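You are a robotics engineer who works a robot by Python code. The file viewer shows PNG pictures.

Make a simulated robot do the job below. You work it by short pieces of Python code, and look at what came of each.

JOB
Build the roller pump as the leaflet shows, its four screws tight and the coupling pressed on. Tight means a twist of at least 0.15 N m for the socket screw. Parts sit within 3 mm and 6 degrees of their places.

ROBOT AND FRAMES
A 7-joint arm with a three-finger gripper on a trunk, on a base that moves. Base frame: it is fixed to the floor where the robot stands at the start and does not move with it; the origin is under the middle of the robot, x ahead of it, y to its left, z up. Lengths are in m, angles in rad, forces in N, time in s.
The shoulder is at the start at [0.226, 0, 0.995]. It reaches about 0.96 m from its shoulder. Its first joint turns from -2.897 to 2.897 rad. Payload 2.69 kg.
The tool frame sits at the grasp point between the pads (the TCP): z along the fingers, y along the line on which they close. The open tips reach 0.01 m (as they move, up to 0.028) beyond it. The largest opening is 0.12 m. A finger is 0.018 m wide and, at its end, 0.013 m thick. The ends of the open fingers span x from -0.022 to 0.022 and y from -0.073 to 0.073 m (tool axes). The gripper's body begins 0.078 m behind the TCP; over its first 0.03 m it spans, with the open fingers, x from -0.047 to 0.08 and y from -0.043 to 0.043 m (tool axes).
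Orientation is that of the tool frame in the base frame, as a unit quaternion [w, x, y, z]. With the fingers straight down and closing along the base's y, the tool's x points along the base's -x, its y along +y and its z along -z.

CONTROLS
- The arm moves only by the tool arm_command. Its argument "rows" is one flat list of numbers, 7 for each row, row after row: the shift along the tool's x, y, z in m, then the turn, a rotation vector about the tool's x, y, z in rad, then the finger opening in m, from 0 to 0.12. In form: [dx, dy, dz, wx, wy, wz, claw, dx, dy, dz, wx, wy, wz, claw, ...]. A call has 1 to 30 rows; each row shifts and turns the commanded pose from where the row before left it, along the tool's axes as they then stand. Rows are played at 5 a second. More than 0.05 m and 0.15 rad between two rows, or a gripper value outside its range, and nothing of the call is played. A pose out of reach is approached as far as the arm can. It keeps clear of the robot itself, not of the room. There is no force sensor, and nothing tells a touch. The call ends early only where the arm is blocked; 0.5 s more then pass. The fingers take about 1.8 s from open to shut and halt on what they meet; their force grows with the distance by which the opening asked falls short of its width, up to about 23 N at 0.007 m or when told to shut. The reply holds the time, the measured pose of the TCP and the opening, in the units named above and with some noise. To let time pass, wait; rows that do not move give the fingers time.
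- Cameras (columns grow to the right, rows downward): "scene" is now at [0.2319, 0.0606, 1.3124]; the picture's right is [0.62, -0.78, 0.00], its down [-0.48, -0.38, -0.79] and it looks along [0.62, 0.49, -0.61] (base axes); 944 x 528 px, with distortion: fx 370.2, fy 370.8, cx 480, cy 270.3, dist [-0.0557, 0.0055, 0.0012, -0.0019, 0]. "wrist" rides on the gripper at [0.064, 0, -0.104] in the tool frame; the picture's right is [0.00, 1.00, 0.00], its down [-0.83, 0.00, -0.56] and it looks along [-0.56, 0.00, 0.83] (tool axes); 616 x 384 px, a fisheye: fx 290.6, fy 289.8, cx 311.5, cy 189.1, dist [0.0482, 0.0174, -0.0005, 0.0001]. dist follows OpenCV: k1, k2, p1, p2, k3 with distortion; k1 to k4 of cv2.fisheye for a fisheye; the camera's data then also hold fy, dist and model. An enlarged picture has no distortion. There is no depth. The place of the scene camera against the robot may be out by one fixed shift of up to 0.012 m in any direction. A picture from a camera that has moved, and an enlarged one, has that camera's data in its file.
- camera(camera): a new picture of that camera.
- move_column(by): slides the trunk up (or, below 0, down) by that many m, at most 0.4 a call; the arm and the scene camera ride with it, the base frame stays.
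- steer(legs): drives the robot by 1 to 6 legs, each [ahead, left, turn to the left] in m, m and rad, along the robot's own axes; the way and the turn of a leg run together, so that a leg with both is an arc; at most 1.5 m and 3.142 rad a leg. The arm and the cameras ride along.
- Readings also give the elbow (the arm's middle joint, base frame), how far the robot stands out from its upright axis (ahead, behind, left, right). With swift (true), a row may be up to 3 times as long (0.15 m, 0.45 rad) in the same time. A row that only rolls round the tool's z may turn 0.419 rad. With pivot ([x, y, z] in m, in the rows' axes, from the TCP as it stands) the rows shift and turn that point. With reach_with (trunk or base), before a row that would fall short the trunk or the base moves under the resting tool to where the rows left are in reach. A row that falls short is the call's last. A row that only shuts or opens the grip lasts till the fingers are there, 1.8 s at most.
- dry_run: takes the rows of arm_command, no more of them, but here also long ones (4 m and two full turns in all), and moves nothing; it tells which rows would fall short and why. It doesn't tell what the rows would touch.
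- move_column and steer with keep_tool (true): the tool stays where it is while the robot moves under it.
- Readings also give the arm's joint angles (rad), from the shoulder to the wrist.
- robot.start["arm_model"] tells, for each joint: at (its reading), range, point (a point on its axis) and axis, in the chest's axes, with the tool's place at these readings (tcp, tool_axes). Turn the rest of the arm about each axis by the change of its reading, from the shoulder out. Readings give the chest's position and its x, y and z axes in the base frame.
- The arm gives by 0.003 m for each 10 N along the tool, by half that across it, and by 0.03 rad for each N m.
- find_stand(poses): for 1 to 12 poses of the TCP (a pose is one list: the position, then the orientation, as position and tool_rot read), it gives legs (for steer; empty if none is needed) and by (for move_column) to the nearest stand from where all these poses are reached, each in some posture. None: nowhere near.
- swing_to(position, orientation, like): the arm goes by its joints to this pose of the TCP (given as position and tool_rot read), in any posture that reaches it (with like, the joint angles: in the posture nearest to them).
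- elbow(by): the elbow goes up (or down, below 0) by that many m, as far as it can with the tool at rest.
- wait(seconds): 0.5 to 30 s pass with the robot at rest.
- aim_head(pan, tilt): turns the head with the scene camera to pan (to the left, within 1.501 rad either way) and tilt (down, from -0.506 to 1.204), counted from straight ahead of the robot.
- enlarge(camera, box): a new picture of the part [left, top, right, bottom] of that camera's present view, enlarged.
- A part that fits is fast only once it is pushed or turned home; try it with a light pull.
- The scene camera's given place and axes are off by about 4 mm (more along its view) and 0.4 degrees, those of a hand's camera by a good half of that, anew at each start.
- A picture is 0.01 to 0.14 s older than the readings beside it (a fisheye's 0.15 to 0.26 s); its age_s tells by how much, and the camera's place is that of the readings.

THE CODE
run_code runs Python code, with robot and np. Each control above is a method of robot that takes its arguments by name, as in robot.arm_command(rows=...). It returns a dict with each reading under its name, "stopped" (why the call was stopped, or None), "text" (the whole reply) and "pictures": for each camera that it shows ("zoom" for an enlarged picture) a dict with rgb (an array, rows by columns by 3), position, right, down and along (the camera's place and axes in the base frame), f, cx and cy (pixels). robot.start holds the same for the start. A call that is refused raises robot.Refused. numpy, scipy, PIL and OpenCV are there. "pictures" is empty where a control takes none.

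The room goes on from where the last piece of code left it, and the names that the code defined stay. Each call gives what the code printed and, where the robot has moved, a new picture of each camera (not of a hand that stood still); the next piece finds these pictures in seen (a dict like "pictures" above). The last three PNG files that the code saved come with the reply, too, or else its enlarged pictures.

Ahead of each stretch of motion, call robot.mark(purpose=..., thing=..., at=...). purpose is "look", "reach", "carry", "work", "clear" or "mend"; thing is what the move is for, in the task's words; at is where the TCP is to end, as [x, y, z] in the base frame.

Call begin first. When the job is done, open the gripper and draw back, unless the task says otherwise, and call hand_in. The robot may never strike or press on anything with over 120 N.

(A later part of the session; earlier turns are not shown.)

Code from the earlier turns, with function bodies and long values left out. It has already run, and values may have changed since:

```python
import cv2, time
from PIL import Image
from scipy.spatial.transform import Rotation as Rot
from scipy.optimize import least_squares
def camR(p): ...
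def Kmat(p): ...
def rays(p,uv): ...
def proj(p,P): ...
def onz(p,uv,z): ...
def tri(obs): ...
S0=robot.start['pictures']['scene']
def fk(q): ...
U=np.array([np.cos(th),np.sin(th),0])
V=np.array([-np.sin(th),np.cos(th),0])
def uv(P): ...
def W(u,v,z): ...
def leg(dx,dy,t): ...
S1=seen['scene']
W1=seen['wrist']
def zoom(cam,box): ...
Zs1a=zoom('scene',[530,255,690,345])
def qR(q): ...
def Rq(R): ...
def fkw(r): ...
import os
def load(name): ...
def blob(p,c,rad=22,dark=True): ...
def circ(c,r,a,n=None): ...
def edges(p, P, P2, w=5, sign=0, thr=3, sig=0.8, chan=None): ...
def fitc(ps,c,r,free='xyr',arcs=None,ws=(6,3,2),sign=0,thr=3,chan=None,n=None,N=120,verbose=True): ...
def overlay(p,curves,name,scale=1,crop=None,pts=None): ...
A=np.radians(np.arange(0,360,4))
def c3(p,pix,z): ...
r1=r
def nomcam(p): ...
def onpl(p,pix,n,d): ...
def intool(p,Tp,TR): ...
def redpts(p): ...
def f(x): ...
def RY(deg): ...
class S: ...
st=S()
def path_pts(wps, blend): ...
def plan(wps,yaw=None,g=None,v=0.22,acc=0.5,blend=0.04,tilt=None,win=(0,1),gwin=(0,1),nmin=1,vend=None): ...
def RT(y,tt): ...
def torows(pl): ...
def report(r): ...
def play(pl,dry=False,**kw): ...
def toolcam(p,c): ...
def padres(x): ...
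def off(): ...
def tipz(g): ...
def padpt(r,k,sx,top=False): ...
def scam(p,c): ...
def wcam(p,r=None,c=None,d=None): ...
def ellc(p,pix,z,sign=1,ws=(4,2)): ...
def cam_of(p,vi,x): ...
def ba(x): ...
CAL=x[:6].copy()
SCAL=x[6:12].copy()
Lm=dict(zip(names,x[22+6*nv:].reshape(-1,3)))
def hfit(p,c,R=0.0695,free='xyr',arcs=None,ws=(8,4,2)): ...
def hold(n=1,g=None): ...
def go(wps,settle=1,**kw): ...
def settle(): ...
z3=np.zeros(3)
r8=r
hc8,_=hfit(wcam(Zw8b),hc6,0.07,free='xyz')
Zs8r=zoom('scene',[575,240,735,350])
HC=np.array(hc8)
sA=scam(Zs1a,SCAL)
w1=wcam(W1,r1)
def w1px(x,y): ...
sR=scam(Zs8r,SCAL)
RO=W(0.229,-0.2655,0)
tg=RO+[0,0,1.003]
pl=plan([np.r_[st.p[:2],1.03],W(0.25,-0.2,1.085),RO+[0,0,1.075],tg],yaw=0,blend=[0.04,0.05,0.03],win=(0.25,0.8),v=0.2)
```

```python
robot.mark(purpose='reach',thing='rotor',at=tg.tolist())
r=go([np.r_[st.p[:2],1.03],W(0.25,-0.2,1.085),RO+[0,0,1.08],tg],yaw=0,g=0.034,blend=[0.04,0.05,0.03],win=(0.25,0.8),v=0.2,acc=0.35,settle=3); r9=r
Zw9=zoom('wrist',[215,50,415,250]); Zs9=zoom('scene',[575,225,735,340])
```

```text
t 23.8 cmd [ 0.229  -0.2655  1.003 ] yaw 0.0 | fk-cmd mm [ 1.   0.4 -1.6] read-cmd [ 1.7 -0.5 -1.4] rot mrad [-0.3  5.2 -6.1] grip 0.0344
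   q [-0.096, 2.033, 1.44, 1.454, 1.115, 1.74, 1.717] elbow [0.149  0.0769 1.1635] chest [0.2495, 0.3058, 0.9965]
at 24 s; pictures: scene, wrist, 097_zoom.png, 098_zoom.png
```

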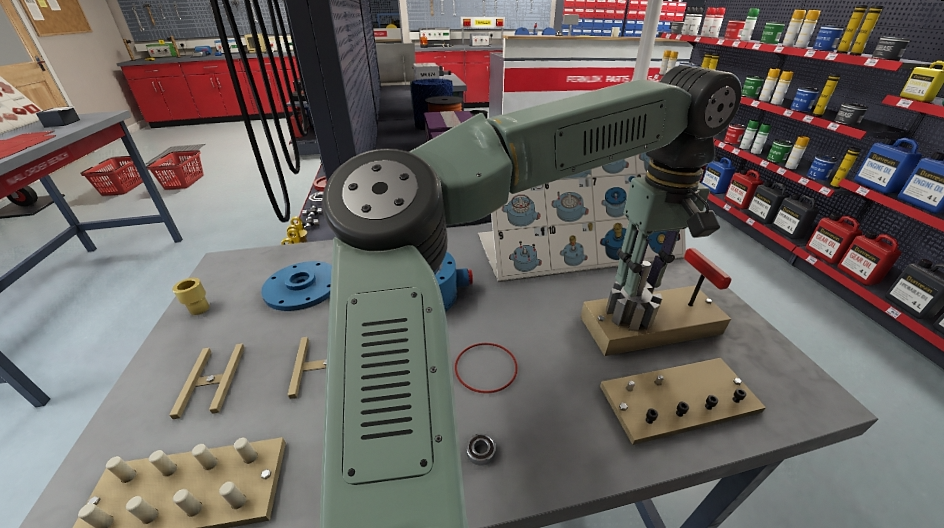

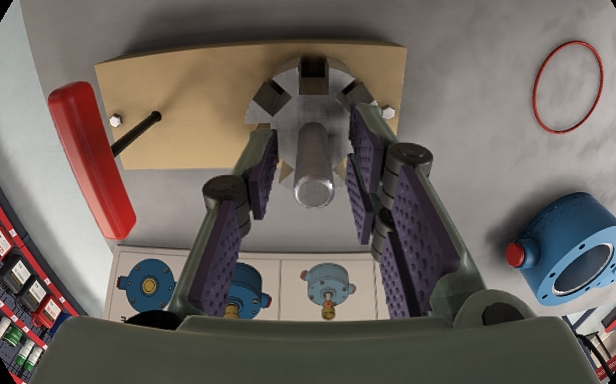

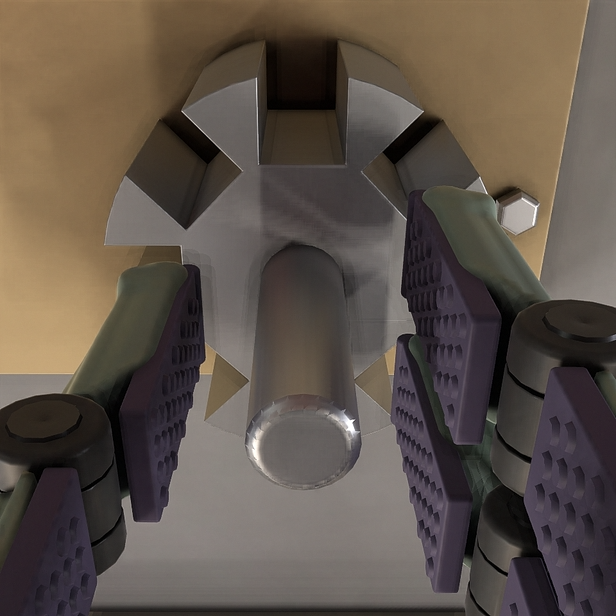

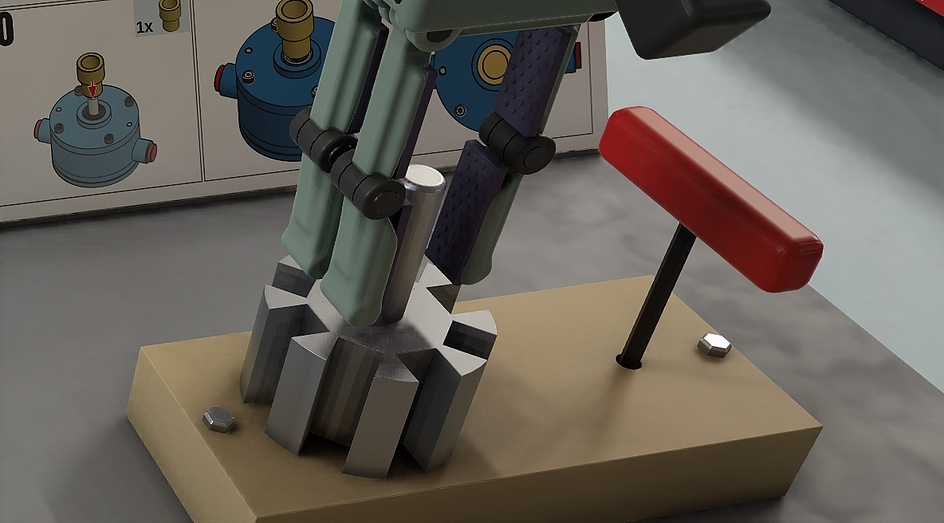

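```python
print(r9['chest axes'],r9['robot x, y, heading'],r8['chest axes'], Zs9['position'],Zs8r['position'],Zs9['along'],Zs8r['along'])
def shift(a,b,box):
    x0,y0,x1,y1=box; A_=a['rgb'][y0:y1,x0:x1].mean(2).astype(np.float32); B_=b['rgb'][y0:y1,x0:x1].mean(2).astype(np.float32)
    return np.round(cv2.phaseCorrelate(A_,B_,cv2.createHanningWindow(A_.shape[::-1],cv2.CV_32F))[0],2)
Sn=robot.camera(camera='scene')['pictures']['scene']
for box in [(590,340,790,460),(750,100,940,300),(440,330,540,480)]: print(shift(S1,Sn,box))
CH=np.array([0.2488,0.3039,0.9962]); CA=Rot.from_rotvec([0,0,0.3239]).as_matrix()
def fkw(r):
    p,R,pts=fk(np.array(r['joint angles'])); return CH+CA@p, CA@R
report(r9)
SP0={k:np.array(S1[k]) for k in('position','right','down','along')}
def scam(p,c=None):
    c=SCAL if c is None else c
    q=dict(p); R=Rot.from_rotvec(c[3:6]).as_matrix(); q['position']=SP0['position']+c[:3]
    for k in('right','down','along'): q[k]=R@SP0[k]
    return q
b=wcam(Zw9); Tp,TR=fkw(r9)
P=onz(b,[(259,164),(345,165),(243,172),(362,172),(186,229),(181,246),(258,78),(348,79),(182,110),(423,110),(124,177),(105,245)],0.961); print(uv(P))
print(c3(b,[(258,78),(348,79),(182,110),(423,110),(124,177),(105,245),(205,420)],0.961), uv(c3(b,[(258,78),(348,79),(182,110),(423,110),(124,177),(105,245),(205,420)],0.961)[0]))
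c,r_=c3(b,[(245,443),(303,394),(361,443),(303,489)],1.0145); print(uv(c),r_, TR.T@(c-Tp))
```

```text
[[0.948, 0.3183, 0.0001], [-0.3183, 0.948, 0.0], [-0.0001, 0.0, 1.0]] [0.1322, 0.2649, 0.325] [[0.948, 0.3182, 0.0003], [-0.3182, 0.948, 0.0], [-0.0003, -0.0001, 1.0]] [0.3755 0.3268 1.3167] [0.3752 0.3267 1.3158] [ 0.8074  0.1002 -0.5814] [ 0.8076  0.1002 -0.5812]
[-0.29  0.39]
[-0.24  0.14]
[-0.13  0.46]
t 23.8 cmd [ 0.229  -0.2655  1.003 ] yaw 0.0 | fk-cmd mm [-0.3 -1.2 -2. ] read-cmd [ 1.7 -0.5 -1.4] rot mrad [-0.3  5.3 -6.1] grip 0.0344
   q [-0.096, 2.033, 1.44, 1.454, 1.115, 1.74, 1.717] elbow [0.149  0.0769 1.1635] chest [0.2495, 0.3058, 0.9965] 
[[ 0.2053 -0.274   0.961 ]
 [ 0.2055 -0.259   0.961 ]
 [ 0.2067 -0.2768  0.961 ]
 [ 0.2067 -0.256   0.961 ]
 [ 0.2169 -0.2876  0.961 ]
 [ 0.2201 -0.2887  0.961 ]
 [ 0.1914 -0.2737  0.961 ]
 [ 0.1916 -0.2589  0.961 ]
 [ 0.1964 -0.2867  0.961 ]
 [ 0.1964 -0.2462  0.961 ]
 [ 0.2075 -0.2977  0.961 ]
 [ 0.2199 -0.3027  0.961 ]]
(array([0.8348, 0.1332, 0.961 ]), np.float64(0.0368326572433057)) [ 0.2274 -0.2666  0.961 ]
[ 0.2278 -0.2665  1.0145] 0.007733978543357276 [ 0.001   0.0002 -0.0134]
at 24 s; pictures: none, as the robot has not moved
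```

```python
p1=st.p-0.001*U; tl=-0.004*V
r=play([(p1,0.3,tl,0.034),(p1,0.3,tl,0.005),(p1,0.3,tl,0.005),(p1,0.3,tl,0.005),(p1,0.3,tl,0.005)]); r10=r
Zw10=zoom('wrist',[215,50,415,250])
hov=np.r_[HC[:2],1.056]+0.001*U
pl=plan([np.r_[st.p[:2],1.075],W(0.33,-0.02,1.075),np.r_[hov[:2],1.075],hov],yaw=0,tilt=[0,0,0],blend=[0.035,0.1,0.015],v=0.18,acc=0.3)
play(pl,dry=True)
```

```text
t 25.3 cmd [ 0.228  -0.2655  1.003 ] yaw 0.3 | fk-cmd mm [-0.2 -1.  -1.6] read-cmd [ 1.3 -0.5 -1.8] rot mrad [-2.6 -0.8 -2.2] grip 0.0157
   q [-0.101, 2.037, 1.438, 1.466, 1.119, 1.733, 1.702] elbow [0.1509 0.0806 1.1627] chest [0.2495, 0.3057, 0.9965] 
every row is in reach
at 25 s; pictures: scene, wrist, 102_zoom.png
```

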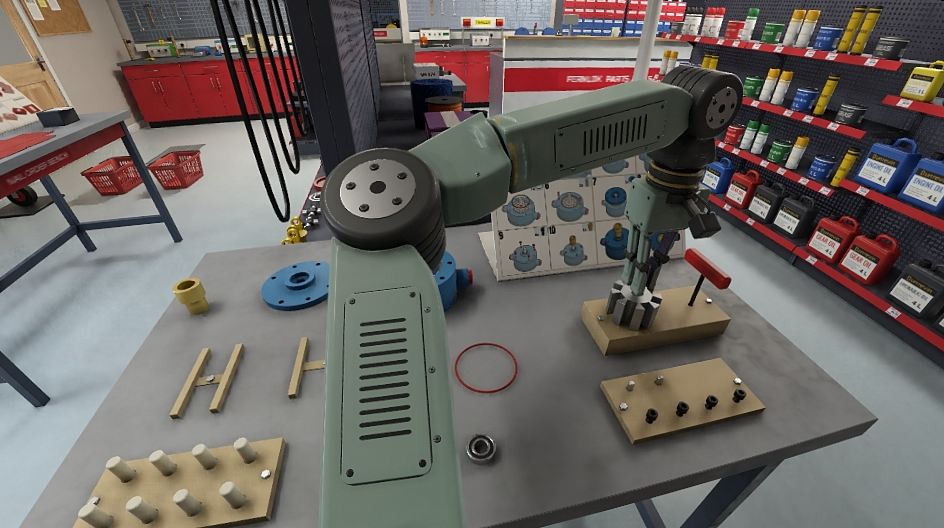

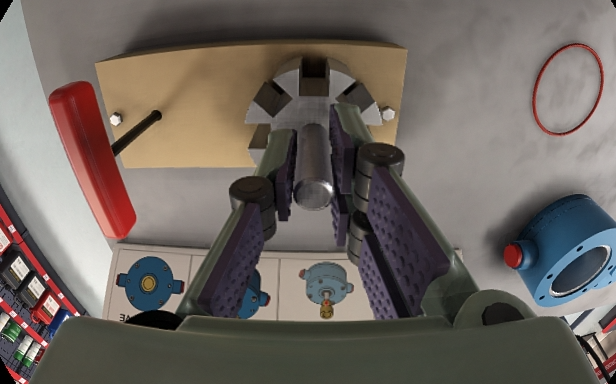

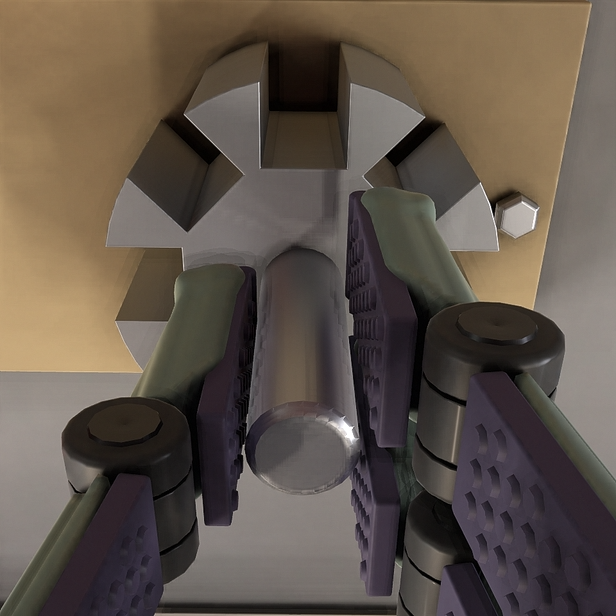

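```python
robot.mark(purpose='carry',thing='rotor',at=[HC[0],HC[1],0.986])
r=play([pl[0]]+pl[1:]+[pl[-1]]*3); r11=r
Zw11=zoom('wrist',[215,50,415,250]); Zw11b=zoom('wrist',[200,0,430,200]); Zs11=zoom('scene',[340,190,500,325])
```

```text
t 30.0 cmd [0.3914 0.0621 1.056 ] yaw 0.0 | fk-cmd mm [-0.7 -0.8  1. ] read-cmd [ 0.7 -0.5 -0.1] rot mrad [-1.5 -3.7  3.5] grip 0.0157
   q [-0.62, 1.979, 1.302, 1.187, 1.269, 1.951, 2.454] elbow [0.1148 0.2421 1.1468] chest [0.2508, 0.3052, 0.9967]
at 30 s; pictures: scene, wrist, 106_zoom.png, 107_zoom.png, 108_zoom.png
```

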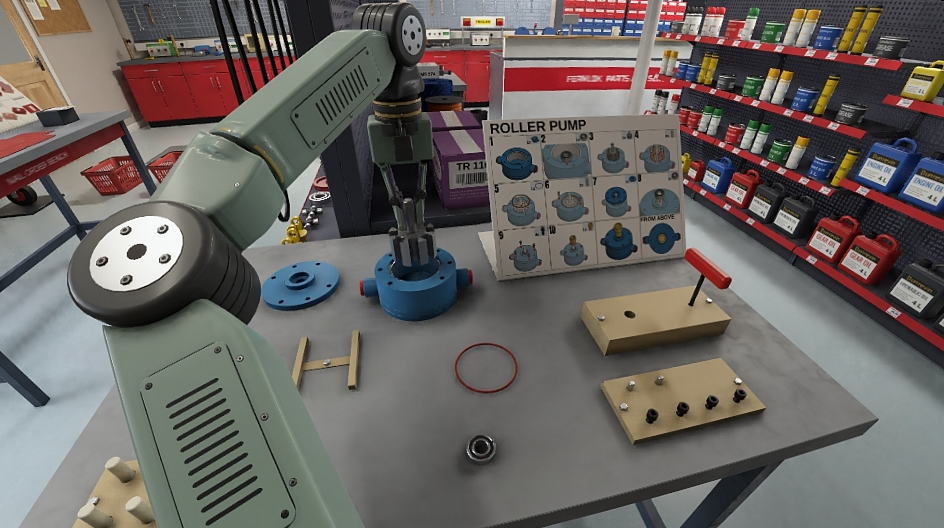

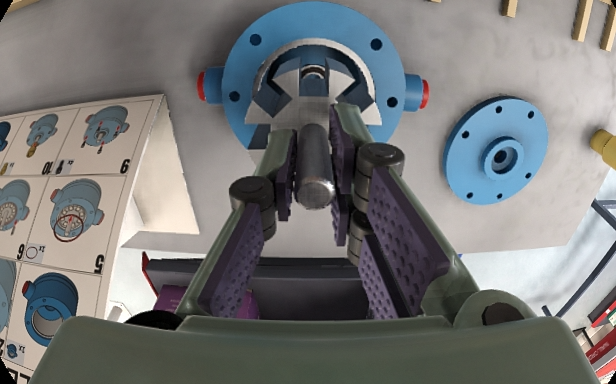

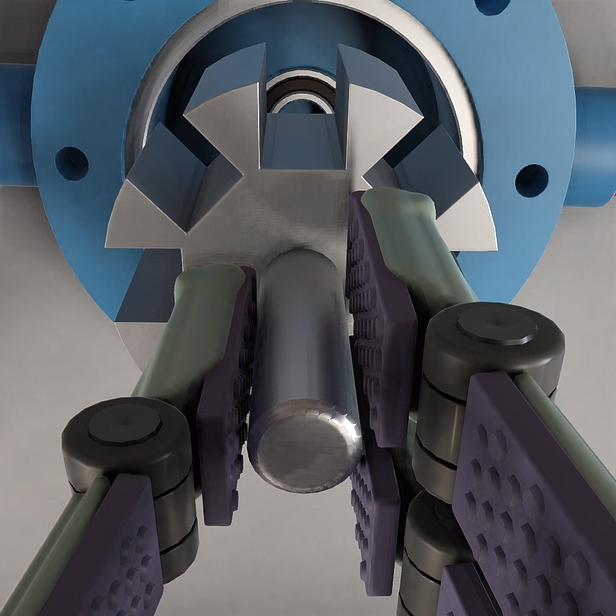

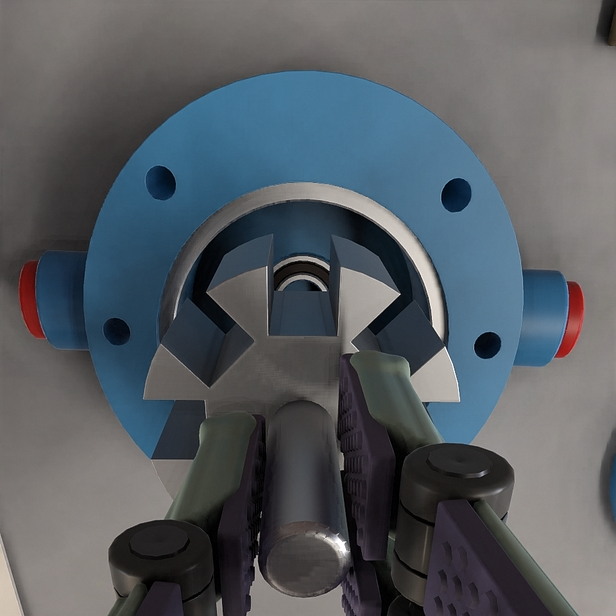

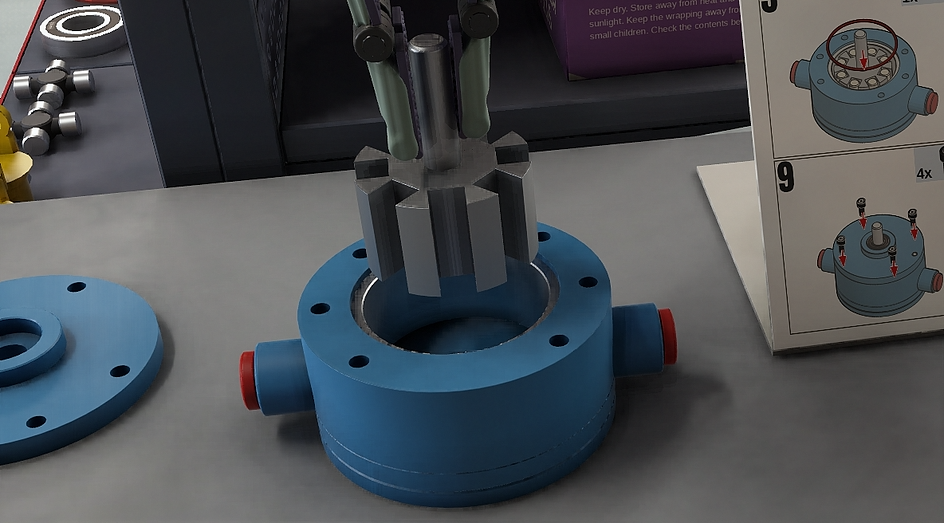

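```python
def rotor_pt(k,side,outer,bot,R,w,ri,H):
    a=np.radians(45*k); rr=np.sqrt(R*R-w*w/4) if outer else ri
    return np.array([rr*np.cos(a)-side*w/2*np.sin(a),rr*np.sin(a)+side*w/2*np.cos(a),H*bot])
ROB=[(0,-1,0,0,259,168),(0,1,0,0,346,169),(0,-1,1,0,259,81),(0,1,1,0,350,83),(-1,1,1,0,184,113),(-1,-1,1,0,125,180),(-1,1,0,0,244,175),(-1,-1,0,0,188,231),(1,-1,1,0,424,115),(1,-1,0,0,363,175),(-2,1,1,0,106,246),(-2,-1,1,0,114,321),(-2,1,0,0,183,248),(2,-1,1,0,498,250),(0,-1,1,1,265,42),(0,1,1,1,338,43),(0,-1,0,1,266,113),(0,1,0,1,335,114)]
tc=toolcam(Zw11,CAL)
def f(x):
    R=Rot.from_rotvec(x[3:6]).as_matrix()
    e=[proj(tc,x[:3]+R@rotor_pt(k,s_,o,bt,*x[6:10]))[0]-[px,py] for k,s_,o,bt,px,py in ROB]
    top=proj(tc,x[:3]+R@[0,0,-x[10]])[0]-[305,446]
    return np.r_[np.ravel(e),top/2,(x[2]-0.0404)/0.0005,(x[10]-0.054)/0.001,(x[9]-0.0435)/0.001]
s3=least_squares(f,[0,0,0.0404,0,0,0,0.037,0.015,0.0222,0.044,0.054],x_scale=1e-3); print(s3.x*1e3, np.round(s3.fun,1)); print(np.sqrt(np.diag(np.linalg.inv(s3.jac.T@s3.jac)))*1e3)
Tp,TR=fkw(r11); RR=Rot.from_rotvec(s3.x[3:6]).as_matrix()
ROT_T=s3.x[:3]; STUB_T=ROT_T+RR@[0,0,s3.x[9]+0.005]
print('rotor top',uv(Tp+TR@ROT_T),'stub',uv(Tp+TR@STUB_T))
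h,_=hfit(wcam(Zw11b),HC,0.07,free='xyz')
sc=scam(Zs11); print([np.round(proj(sc,Tp+TR@(ROT_T+RR@rotor_pt(0,s_,1,bt,*s3.x[6:10])))[0],1) for s_ in(-1,1) for bt in (0,1)])
overlay(sc,[circ(h,0.07,A),circ(Tp+TR@ROT_T,s3.x[6],A),circ(Tp+TR@(ROT_T+RR@[0,0,s3.x[9]]),s3.x[6],A)],'a.png',2.5,(280,100,640,420))
```

```text
[ 0.1912  0.1783 40.4527  7.6286 -2.7392  5.8251 37.0974 15.1918 22.1811 43.2035 53.6764] [ 0.8 -0.1  0.5 -0.4 -0.5  0.1  0.3 -1.  -0.4  0.9  1.6 -2.4  0.4 -0.7 -0.9  2.1 -0.1  1.1 -1.3  0.3 -0.7  0.8  0.8  0.6 -1.  -0.6 -0.3 -0.2  0.4  0.1 -0.2
 -0.1  0.1  0.1  0.3 -0.3  0.4  0.1  0.1 -0.3 -0.3]
[0.2228 0.0581 0.494  2.4814 4.0364 2.0874 0.147  0.1082 0.1148 0.8558 0.5091]
rotor top [0.3906 0.0614 1.0165] stub [0.3909 0.0609 0.9683]
uvz [0.3891 0.0617 0.9464] r 0.07000 n 79 med 0.09 inl 0.99
[array([461.7, 198. ]), array([472.5, 285.8]), array([423.6, 202.2]), array([436. , 290.2])]
at 30 s; pictures: a.png
```

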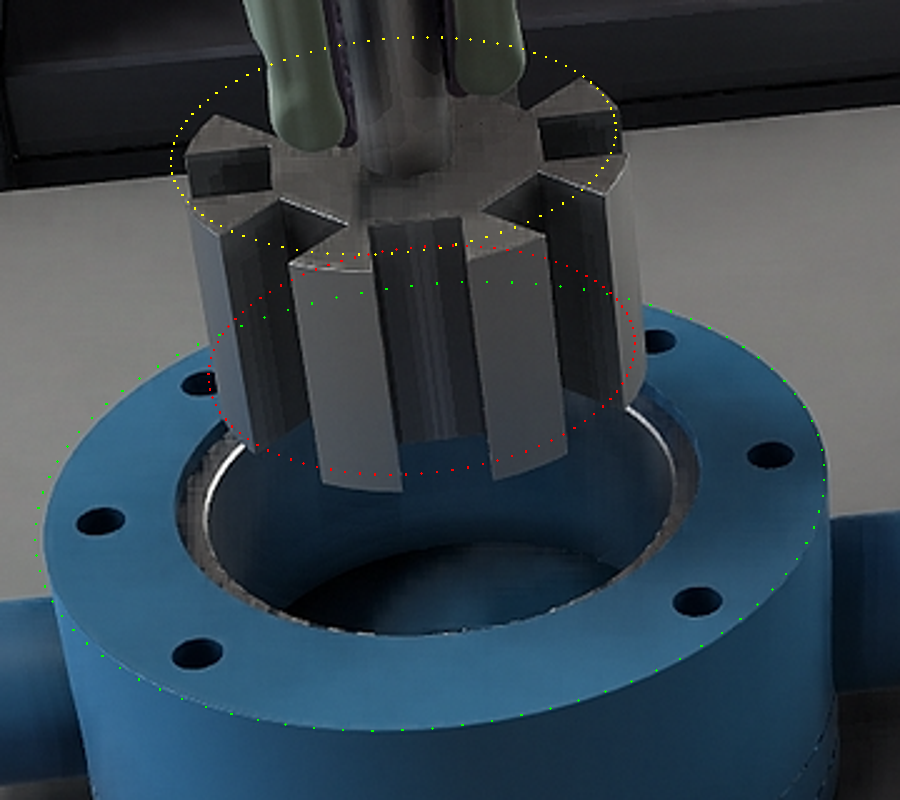

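```python
HANG=np.degrees(np.arctan2(*( (uv(Lm['h4'])-uv(Lm['h1']))[[0,1]] ))); print('housing turn',-HANG)
HA=-HANG
def hole(i,hc=None,ha=None,R=0.06):
    a=np.radians([225,270,315,45,90,135][i]+(HA if ha is None else ha)); return (HC if hc is None else hc)+R*(np.cos(a)*U+np.sin(a)*V)
def holes_in(p,idx,rad=0.004,z=None):
    out={}
    for i in idx:
        c=hole(i); 
        if z is not None: c=np.r_[c[:2],z]
        px=proj(p,c)[0]; rp=np.linalg.norm(proj(p,c+rad*V)[0]-px)
        q,n=blob(p,px,int(rp*1.9)); c0=onz(p,q,c[2])[0]
        c1,r1_=fitc(p,c0,rad,ws=(4,2),sign=1,N=48,verbose=False); out[i]=(proj(p,c1)[0],c1,r1_)
    return out
hs=holes_in(sc,[0,1,4,5]); bw=wcam(Zw11b); hw=holes_in(bw,[0,1,4,5])
for i in hs: print(i,uv(hole(i)),uv(hs[i][1]),hs[i][2],uv(hw[i][1]),hw[i][2])
ds=np.mean([hole(i)-hs[i][1] for i in hs],axis=0); dw=HC-h
SOB=[(0,1,1,0,372,270),(0,-1,1,0,465,256),(0,1,1,1,402,491),(0,-1,1,1,494,480),(0,1,0,0,370,225),(0,-1,0,0,461,217),(1,-1,1,0,289,264),(1,-1,1,1,322,483),(-1,1,1,0,545,236),(-1,1,1,1,566,451),(1,1,1,0,222,235),(1,1,1,1,255,452),(-1,-1,1,0,609,192)]
sc2=dict(sc); sc2['position']=sc['position']+ds
def f(x):
    R=Rot.from_rotvec(x[3:6]).as_matrix()
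    e=[proj(tc,x[:3]+R@rotor_pt(k,s_,o,bt,*x[6:10]))[0]-[px,py] for k,s_,o,bt,px,py in ROB]
    e2=[proj(sc2,Tp+dw+TR@(x[:3]+R@rotor_pt(k,s_,o,bt,*x[6:10])))[0]+x[11:13]-(np.array([px,py])/2.5+[280,100]) for k,s_,o,bt,px,py in SOB]
    top=proj(tc,x[:3]+R@[0,0,-x[10]])[0]-[305,446]
    return np.r_[np.ravel(e),np.ravel(e2)/0.7,top/2,(x[10]-0.055)/0.002,x[11:13]/1.5]
s3=least_squares(f,np.r_[s3.x[:11],0,0],x_scale=[1e-3]*11+[1,1]); print(s3.x[:11]*1e3,s3.x[11:], np.round(s3.fun,1)); print(np.sqrt(np.diag(np.linalg.inv(s3.jac.T@s3.jac)))*1e3)
RR=Rot.from_rotvec(s3.x[3:6]).as_matrix(); ROT_T=s3.x[:3]; STUB_T=ROT_T+RR@[0,0,s3.x[9]+0.005]
print('rotor top',uv(Tp+TR@ROT_T),'stub',uv(Tp+TR@STUB_T),'housing',uv(h))
```

```text
housing turn -1.44313962647991
0 [0.3469 0.0207 0.9463] [0.3454 0.0198 0.9463] 0.004235309672595879 [0.3455 0.0204 0.9463] 0.0042989265980450265
1 [0.3888 0.0021 0.9463] [0.3871 0.0012 0.9463] 0.004231820831407893 [0.3875 0.0016 0.9463] 0.004298668174207586
4 [0.3919 0.1221 0.9463] [0.3903 0.1205 0.9463] 0.00421692677339321 [0.3908 0.1218 0.9463] 0.00432452501224934
5 [0.349  0.1056 0.9463] [0.3476 0.1042 0.9463] 0.00422690222005749 [0.3479 0.1055 0.9463] 0.004327581621219913
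[-0.9514  0.1846 43.1627  6.7123 -0.1882  5.53   37.7674 15.4353 22.5993 43.3552 54.4919] [2.4702 0.6186] [ 0.8 -0.2  0.3 -0.4 -0.5  0.2  0.1 -1.  -0.5  1.   1.7 -2.5  0.2 -0.7 -0.9  1.9 -0.1  1.2 -1.3  0.3 -0.6  0.8  0.9  0.3 -1.1 -0.7 -0.4 -0.2  0.5  0.1 -0.1
 -0.2  0.2  0.1  0.4 -0.2 -0.3  0.2  1.7  2.2  0.  -0.5  0.2 -0.5 -1.6  0.1  0.5 -1.1 -0.2 -1.1  0.4 -0.9  0.3 -1.   1.4  0.8 -1.7  0.   0.3  0.7 -1.9  1.
  0.1  0.1 -0.3  1.6  0.4]
[   0.2495    0.0578    0.5966    2.0079    3.0669    2.0064    0.1438    0.0981    0.1162    0.2363    0.548   251.5649 1041.3865]
rotor top [0.3918 0.0614 1.0138] stub [0.392  0.061  0.9654] housing [0.3891 0.0617 0.9464]
at 30 s; pictures: none, as the robot has not moved
```

```python
t=st.p-0.0016*U+0.0008*V
r=go([t-[0,0,0.015],t-[0,0,0.054]],v=0.07,acc=0.2,blend=0.01,settle=3); r12=r
Zw12=zoom('wrist',[215,50,415,250]); Zw12b=zoom('wrist',[170,0,460,260]); Zs12=zoom('scene',[350,215,490,325])
Tp,TR=fkw(r); bw=wcam(Zw12b); h,_=hfit(bw,HC,0.07,free='xyz')
print('rotor top',uv(Tp+TR@ROT_T),'stub',uv(Tp+TR@STUB_T),'housing',uv(h))
print('rotor shift in picture',shift(Zw11,Zw12,(200,60,400,250)))
```

```text
t 31.9 cmd [0.3898 0.0629 1.002 ] yaw 0.0 | fk-cmd mm [-1.  -1.1  2. ] read-cmd [ 0.9  0.  -0.5] rot mrad [-1.6 -3.  -5. ] grip 0.0157
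   q [-0.674, 1.911, 1.337, 1.321, 1.286, 1.866, 2.414] elbow [0.113  0.2667 1.1254] chest [0.2505, 0.3062, 0.9966] 
uvz [0.3895 0.0613 0.9469] r 0.07000 n 88 med 0.10 inl 1.00
rotor top [0.3898 0.0619 0.9609] stub [0.39   0.0615 0.9125] housing [0.3895 0.0613 0.947 ]
rotor shift in picture [ 0.05 -0.16]
at 32 s; pictures: scene, wrist, 111_zoom.png, 112_zoom.png, 113_zoom.png
```

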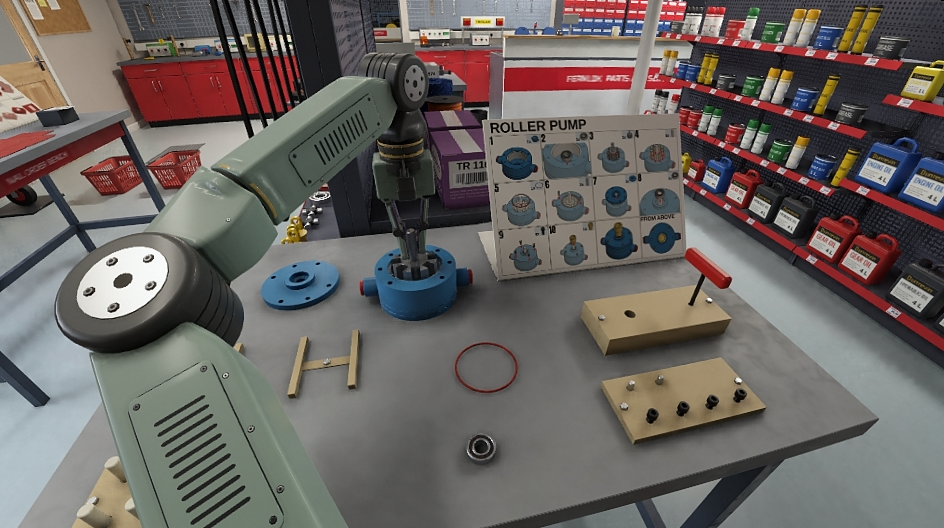

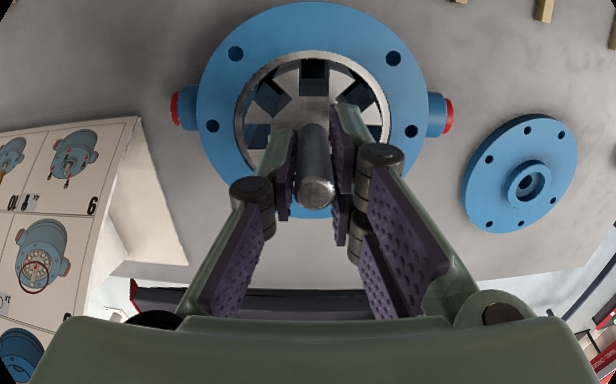

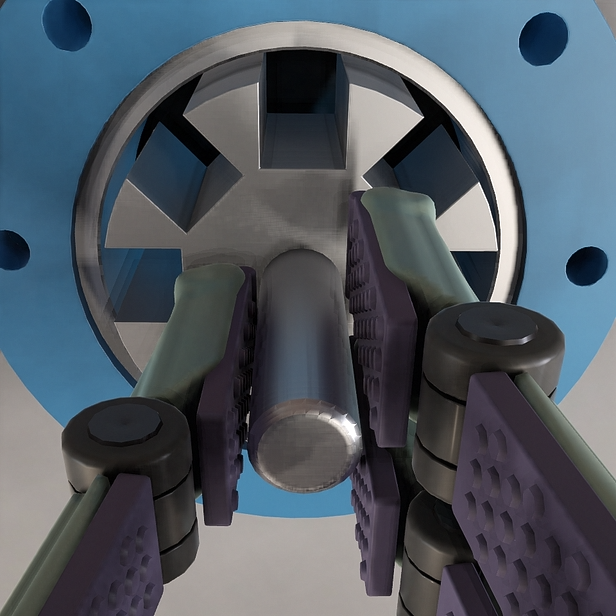

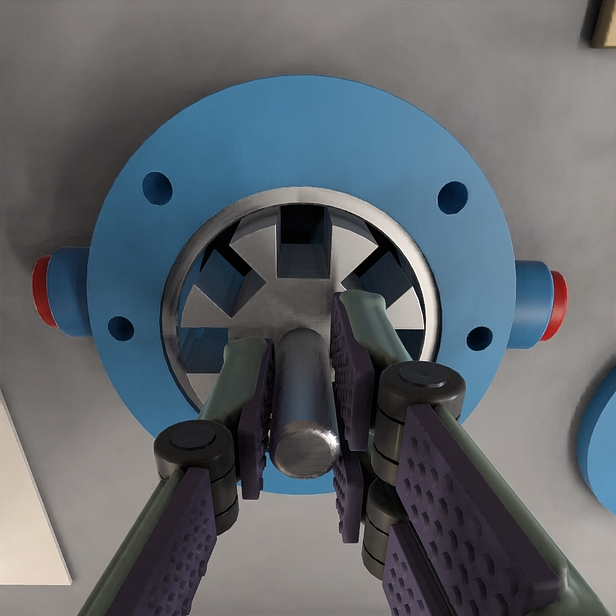

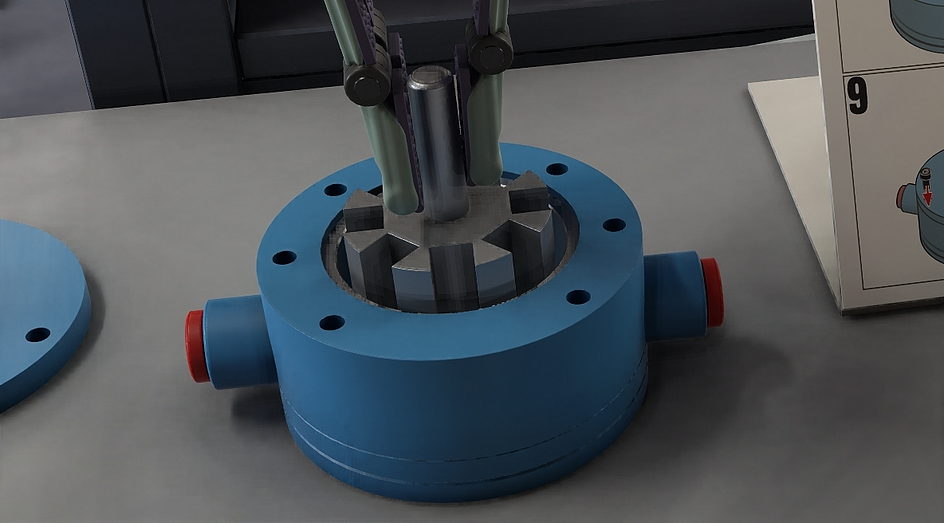

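```python
t=st.p-0.0002*U-0.0002*V
r=go([t-[0,0,0.003],t-[0,0,0.017]],v=0.025,blend=0.002,settle=3); r13=r
Zw13=zoom('wrist',[215,50,415,250]); Zw13b=zoom('wrist',[170,0,460,260]); Zs13=zoom('scene',[350,215,490,325])
Tp,TR=fkw(r); bw=wcam(Zw13b); h,_=hfit(bw,HC,0.07,free='xyz')
print('rotor top',uv(Tp+TR@ROT_T),'stub',uv(Tp+TR@STUB_T),'housing',uv(h))
print('rotor shift in picture',shift(Zw11,Zw13,(200,120,400,250)))
```

```text
t 33.4 cmd [0.3896 0.0627 0.985 ] yaw 0.0 | fk-cmd mm [-0.9 -0.7  3.8] read-cmd [-0.7 -0.5  3.4] rot mrad [-1.  -5.4 -4.5] grip 0.0157
   q [-0.686, 1.89, 1.347, 1.354, 1.299, 1.843, 2.402] elbow [0.1111 0.2708 1.115 ] chest [0.2503, 0.306, 0.9967] 
uvz [0.3899 0.0626 0.9463] r 0.07000 n 90 med 0.12 inl 1.00
rotor top [0.3899 0.0621 0.9457] stub [0.3901 0.0618 0.8973] housing [0.3899 0.0626 0.9463]
rotor shift in picture [0.79 0.1 ]
at 33 s; pictures: scene, wrist, 116_zoom.png, 117_zoom.png, 118_zoom.png
```

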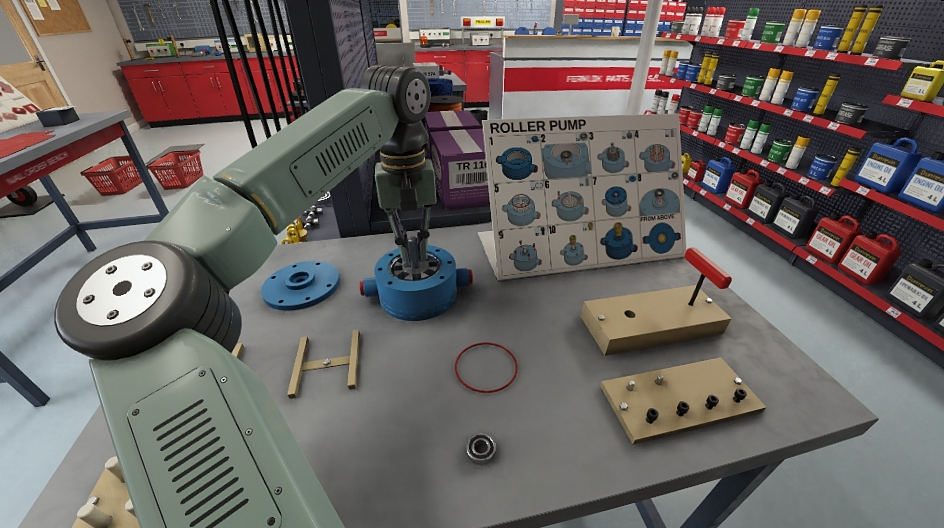

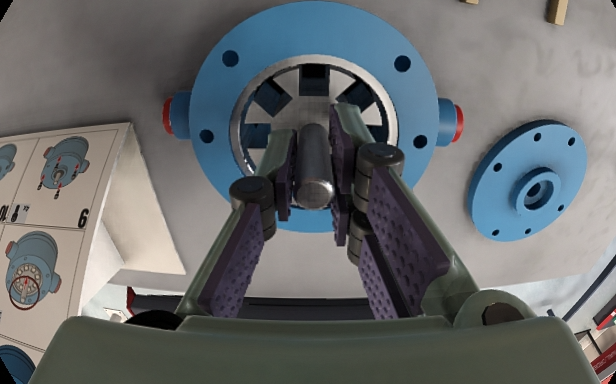

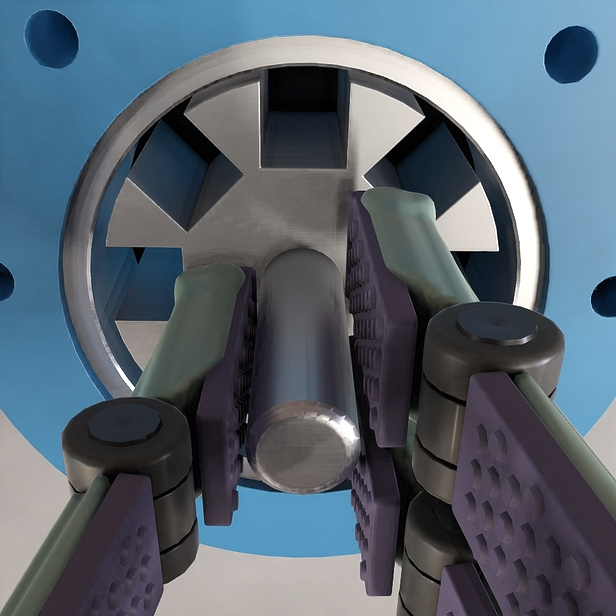

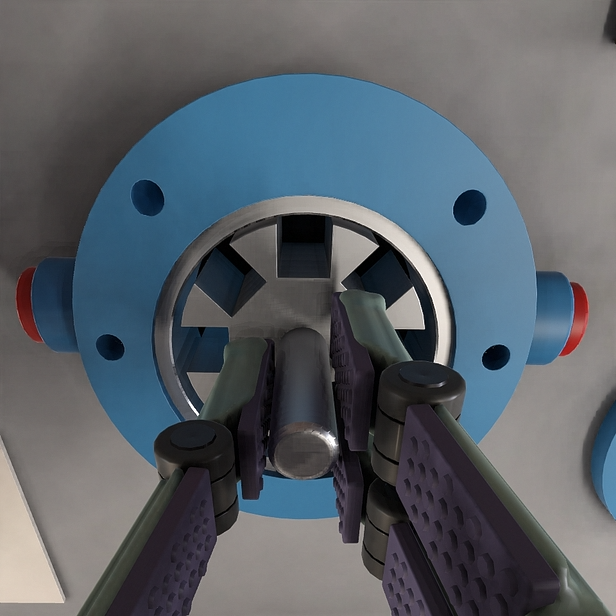

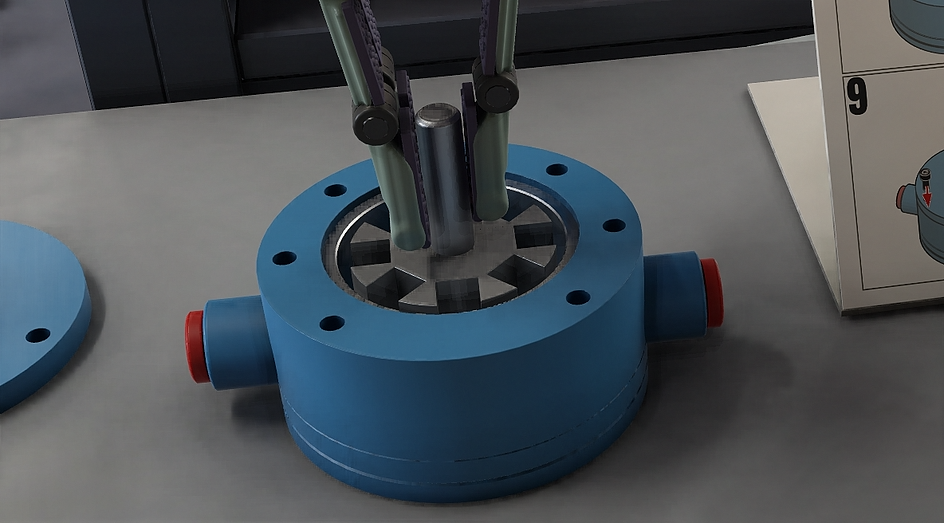

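```python
print([f_ for f_ in sorted(os.listdir('pics')) if 'scene.png' in f_])
Z0r=load('003_zoom'); 
Sr=load([f_ for f_ in sorted(os.listdir('pics')) if 'scene.png' in f_ and int(f_[:3])>=99][0][:-4])
Image.fromarray(Sr['rgb']).crop((60,420,300,528)).resize((1200,540),Image.BICUBIC).save('a.png')
# carry the scene calibration over to the start pose (shift fixed to robot, turn fixed to head)
def scam0(p):
    q=dict(p); Rb=Rot.from_rotvec([0,0,-0.3239]).as_matrix(); Rh=camR(S0)@camR(S1).T
    R=Rot.from_rotvec(Rh@SCAL[3:]).as_matrix(); q['position']=p['position']+Rb@SCAL[:3]
    for k in('right','down','along'): q[k]=R@p[k]
    return q
z0=scam0(Z0r)
tops0=[(182,320),(246,335),(314,351),(384,367),(244,277),(306,291),(371,305),(439,319)]
for z in (0.92,0.93): print(uv(onz(z0,tops0,z)), proj(scam(Sr),onz(z0,tops0,z)))
```

```text
['000_scene.png', '001_scene.png', '013_scene.png', '018_scene.png', '039_scene.png', '045_scene.png', '049_scene.png', '057_scene.png', '062_scene.png', '067_scene.png', '071_scene.png', '076_scene.png', '081_scene.png', '085_scene.png', '089_scene.png', '095_scene.png', '099_scene.png', '100_scene.png', '104_scene.png', '109_scene.png', '114_scene.png', '119_scene.png']
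[[0.0662 0.4132 0.92  ]
 [0.0661 0.3687 0.92  ]
 [0.066  0.323  0.92  ]
 [0.0662 0.2779 0.92  ]
 [0.116  0.413  0.92  ]
 [0.1156 0.3681 0.92  ]
 [0.1157 0.323  0.92  ]
 [0.1165 0.2777 0.92  ]] [[ 85.6447 511.8354]
 [132.3266 504.702 ]
 [179.802  497.3368]
 [226.3069 489.5586]
 [112.4394 463.7581]
 [155.0979 457.7979]
 [197.8238 451.2114]
 [240.3748 444.0466]]
[[0.055  0.3989 0.93  ]
 [0.0549 0.3556 0.93  ]
 [0.0548 0.311  0.93  ]
 [0.055  0.2671 0.93  ]
 [0.1035 0.3987 0.93  ]
 [0.1031 0.3549 0.93  ]
 [0.1033 0.311  0.93  ]
 [0.104  0.2669 0.93  ]] [[ 88.0235 517.2478]
 [135.2076 509.9805]
 [183.1793 502.4732]
 [230.1497 494.5399]
 [114.8245 468.2262]
 [157.9025 462.1668]
 [201.0342 455.4653]
 [243.9709 448.1712]]
at 33 s; pictures: a.png
```

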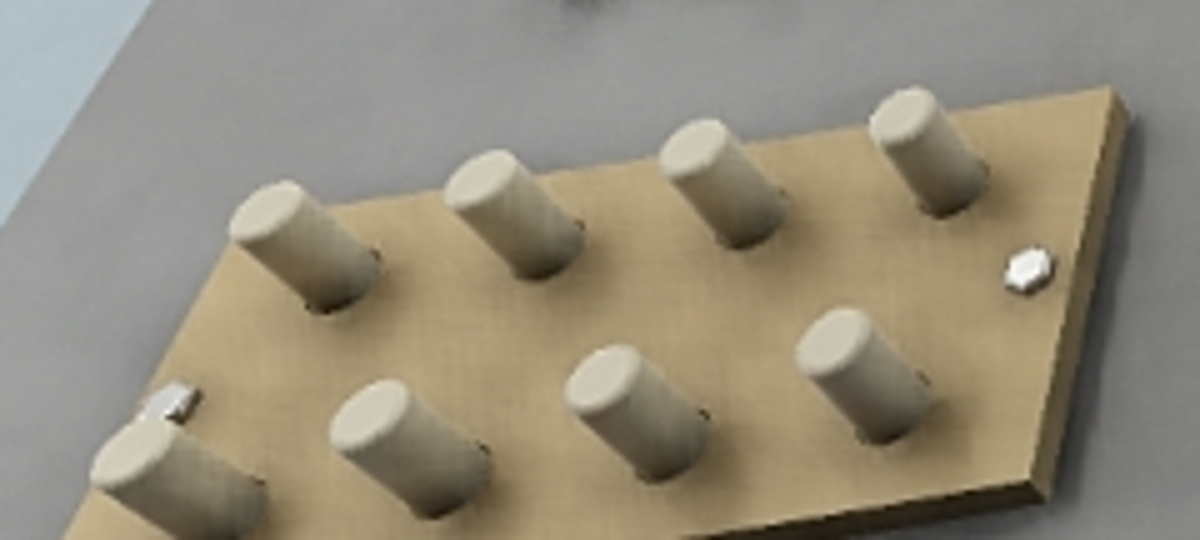

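```python
tops1=[(132,452),(371,415),(604,379),(834,341),(267,212),(481,180),(694,148),(903,116)]
ROL=[]
for a,b_ in zip(tops0,tops1):
    X,e=tri([(z0,a),(scam(Sr),((b_[0]+.5)/5-.5+60,(b_[1]+.5)/5-.5+420))]); ROL.append(X); print(uv(X),e)
ROL=np.array(ROL)
# slot directions
xs=TR@RR@[1,0,0]; SA=np.degrees(np.arctan2(xs@V,xs@U)); print('slot angle',SA)
print(c3(scam(Sr),[(60+x/5,420+y/5) for x,y in [(797,358),(845,308),(871,328),(822,374)]],0.92)[1])
```

```text
[0.0694 0.4167 0.9173] [0.0004, 0.0004]
[0.0687 0.3705 0.918 ] [0.0008, 0.0008]
[0.0688 0.3252 0.9178] [0.0006, 0.0006]
[0.069  0.28   0.9178] [0.0005, 0.0005]
[0.1197 0.4164 0.9172] [0.0005, 0.0005]
[0.1199 0.3715 0.9169] [0.0007, 0.0007]
[0.1194 0.3255 0.9174] [0.0007, 0.0007]
[0.1193 0.2797 0.9179] [0.0003, 0.0003]
slot angle 179.4249772242858
0.006816776683913712
at 33 s; pictures: none, as the robot has not moved
```

```python
HC=np.r_[(hc8[:2]+h[:2])/2,0.9463]
Zl5=zoom('wrist',[0,222,90,312])
robot.mark(purpose='clear',thing='rotor',at=[st.p[0],st.p[1],1.045])
r=play([(st.p+[0,0,0.001],0,z3,0.028)]*2)
tg=np.r_[ROL[7][:2],0.911+0.0275]
robot.mark(purpose='reach',thing='roller',at=tg.tolist())
pl=plan([np.r_[st.p[:2],1.055],W(0.25,0.18,1.03),tg+[0,0,0.05],tg],yaw=22,g=0.028,blend=[0.025,0.08,0.03],win=(0.25,0.8),v=0.22,acc=0.4)
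print(np.round([uv(p[0]) for p in pl],3).tolist())
print(robot.dry_run(rows=sum(torows(pl),[]))['text'])
```

```text
t 34.8 cmd [0.3896 0.0627 0.986 ] yaw 0.0 | fk-cmd mm [-0.6 -1.8  1.3] read-cmd [ 0.7 -0.4  0.8] rot mrad [-2.1 -4.1 -5.9] grip 0.0283
   q [-0.684, 1.888, 1.349, 1.354, 1.299, 1.841, 2.402] elbow [0.1096 0.2708 1.1167] chest [0.249, 0.3058, 0.9952] 
[[0.39, 0.063, 0.993], [0.39, 0.063, 1.014], [0.385, 0.066, 1.047], [0.355, 0.092, 1.049], [0.324, 0.118, 1.043], [0.293, 0.144, 1.037], [0.262, 0.17, 1.031], [0.23, 0.195, 1.023], [0.199, 0.219, 1.014], [0.167, 0.243, 1.004], [0.136, 0.267, 0.993], [0.12, 0.279, 0.966], [0.119, 0.28, 0.945], [0.119, 0.28, 0.938]]
every row is in reach
at 35 s; pictures: scene, wrist, 120_zoom.png
```

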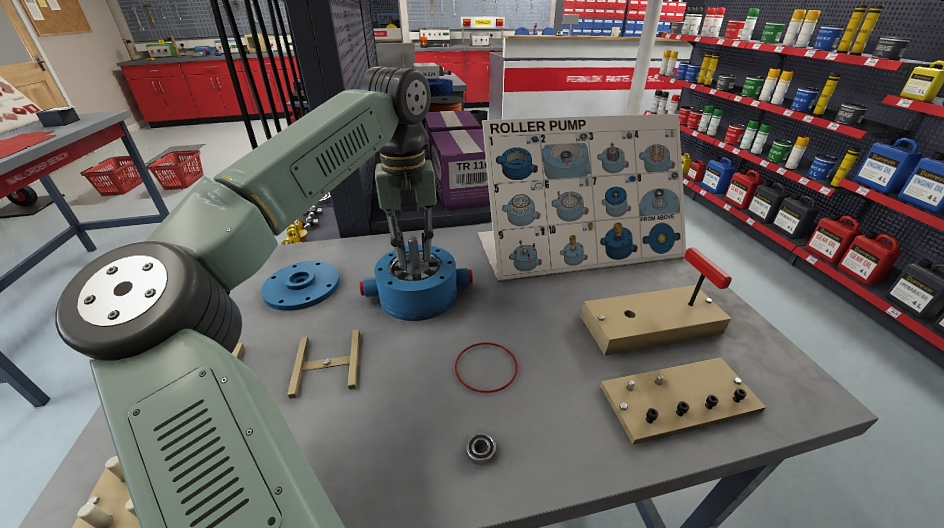

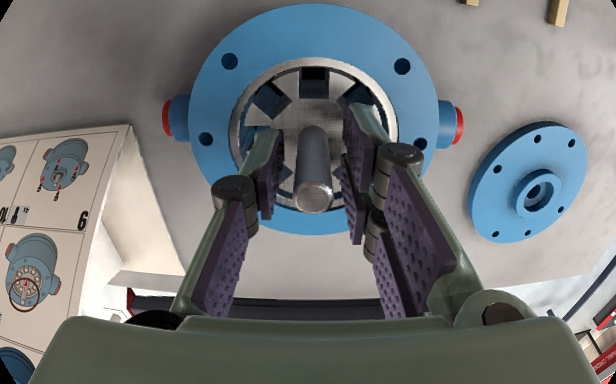

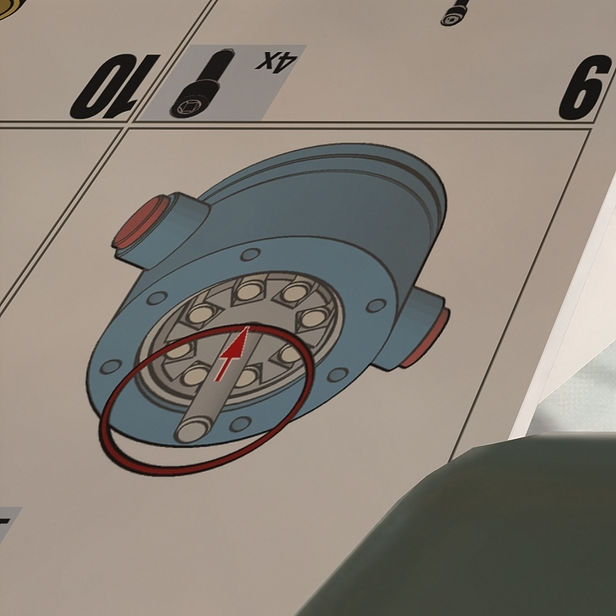

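```python
Zw14=zoom('wrist',[215,40,415,240]); r14=r
r=go([np.r_[st.p[:2],1.06],W(0.25,0.18,1.03),tg+[0,0,0.055],tg],yaw=22,g=0.028,blend=[0.025,0.08,0.03],win=(0.25,0.8),v=0.22,acc=0.4,settle=3); r15=r
Zw15=zoom('wrist',[255,95,375,215]); Zw15b=zoom('wrist',[300,0,616,260]); Zs15=zoom('scene',[60,330,330,528])
```

```text
t 38.3 cmd [0.1193 0.2797 0.9385] yaw 22.0 | fk-cmd mm [-0.2 -0.5  1.6] read-cmd [ 0.1 -0.7  1.7] rot mrad [3.1 0.7 0.6] grip 0.0283
   q [-1.735, 1.794, 1.152, 2.182, 1.143, 1.772, 2.217] elbow [-0.1942  0.4343  1.0909] chest [0.249, 0.3059, 0.9957]
at 38 s; pictures: scene, wrist, 126_zoom.png, 127_zoom.png, 128_zoom.png
```

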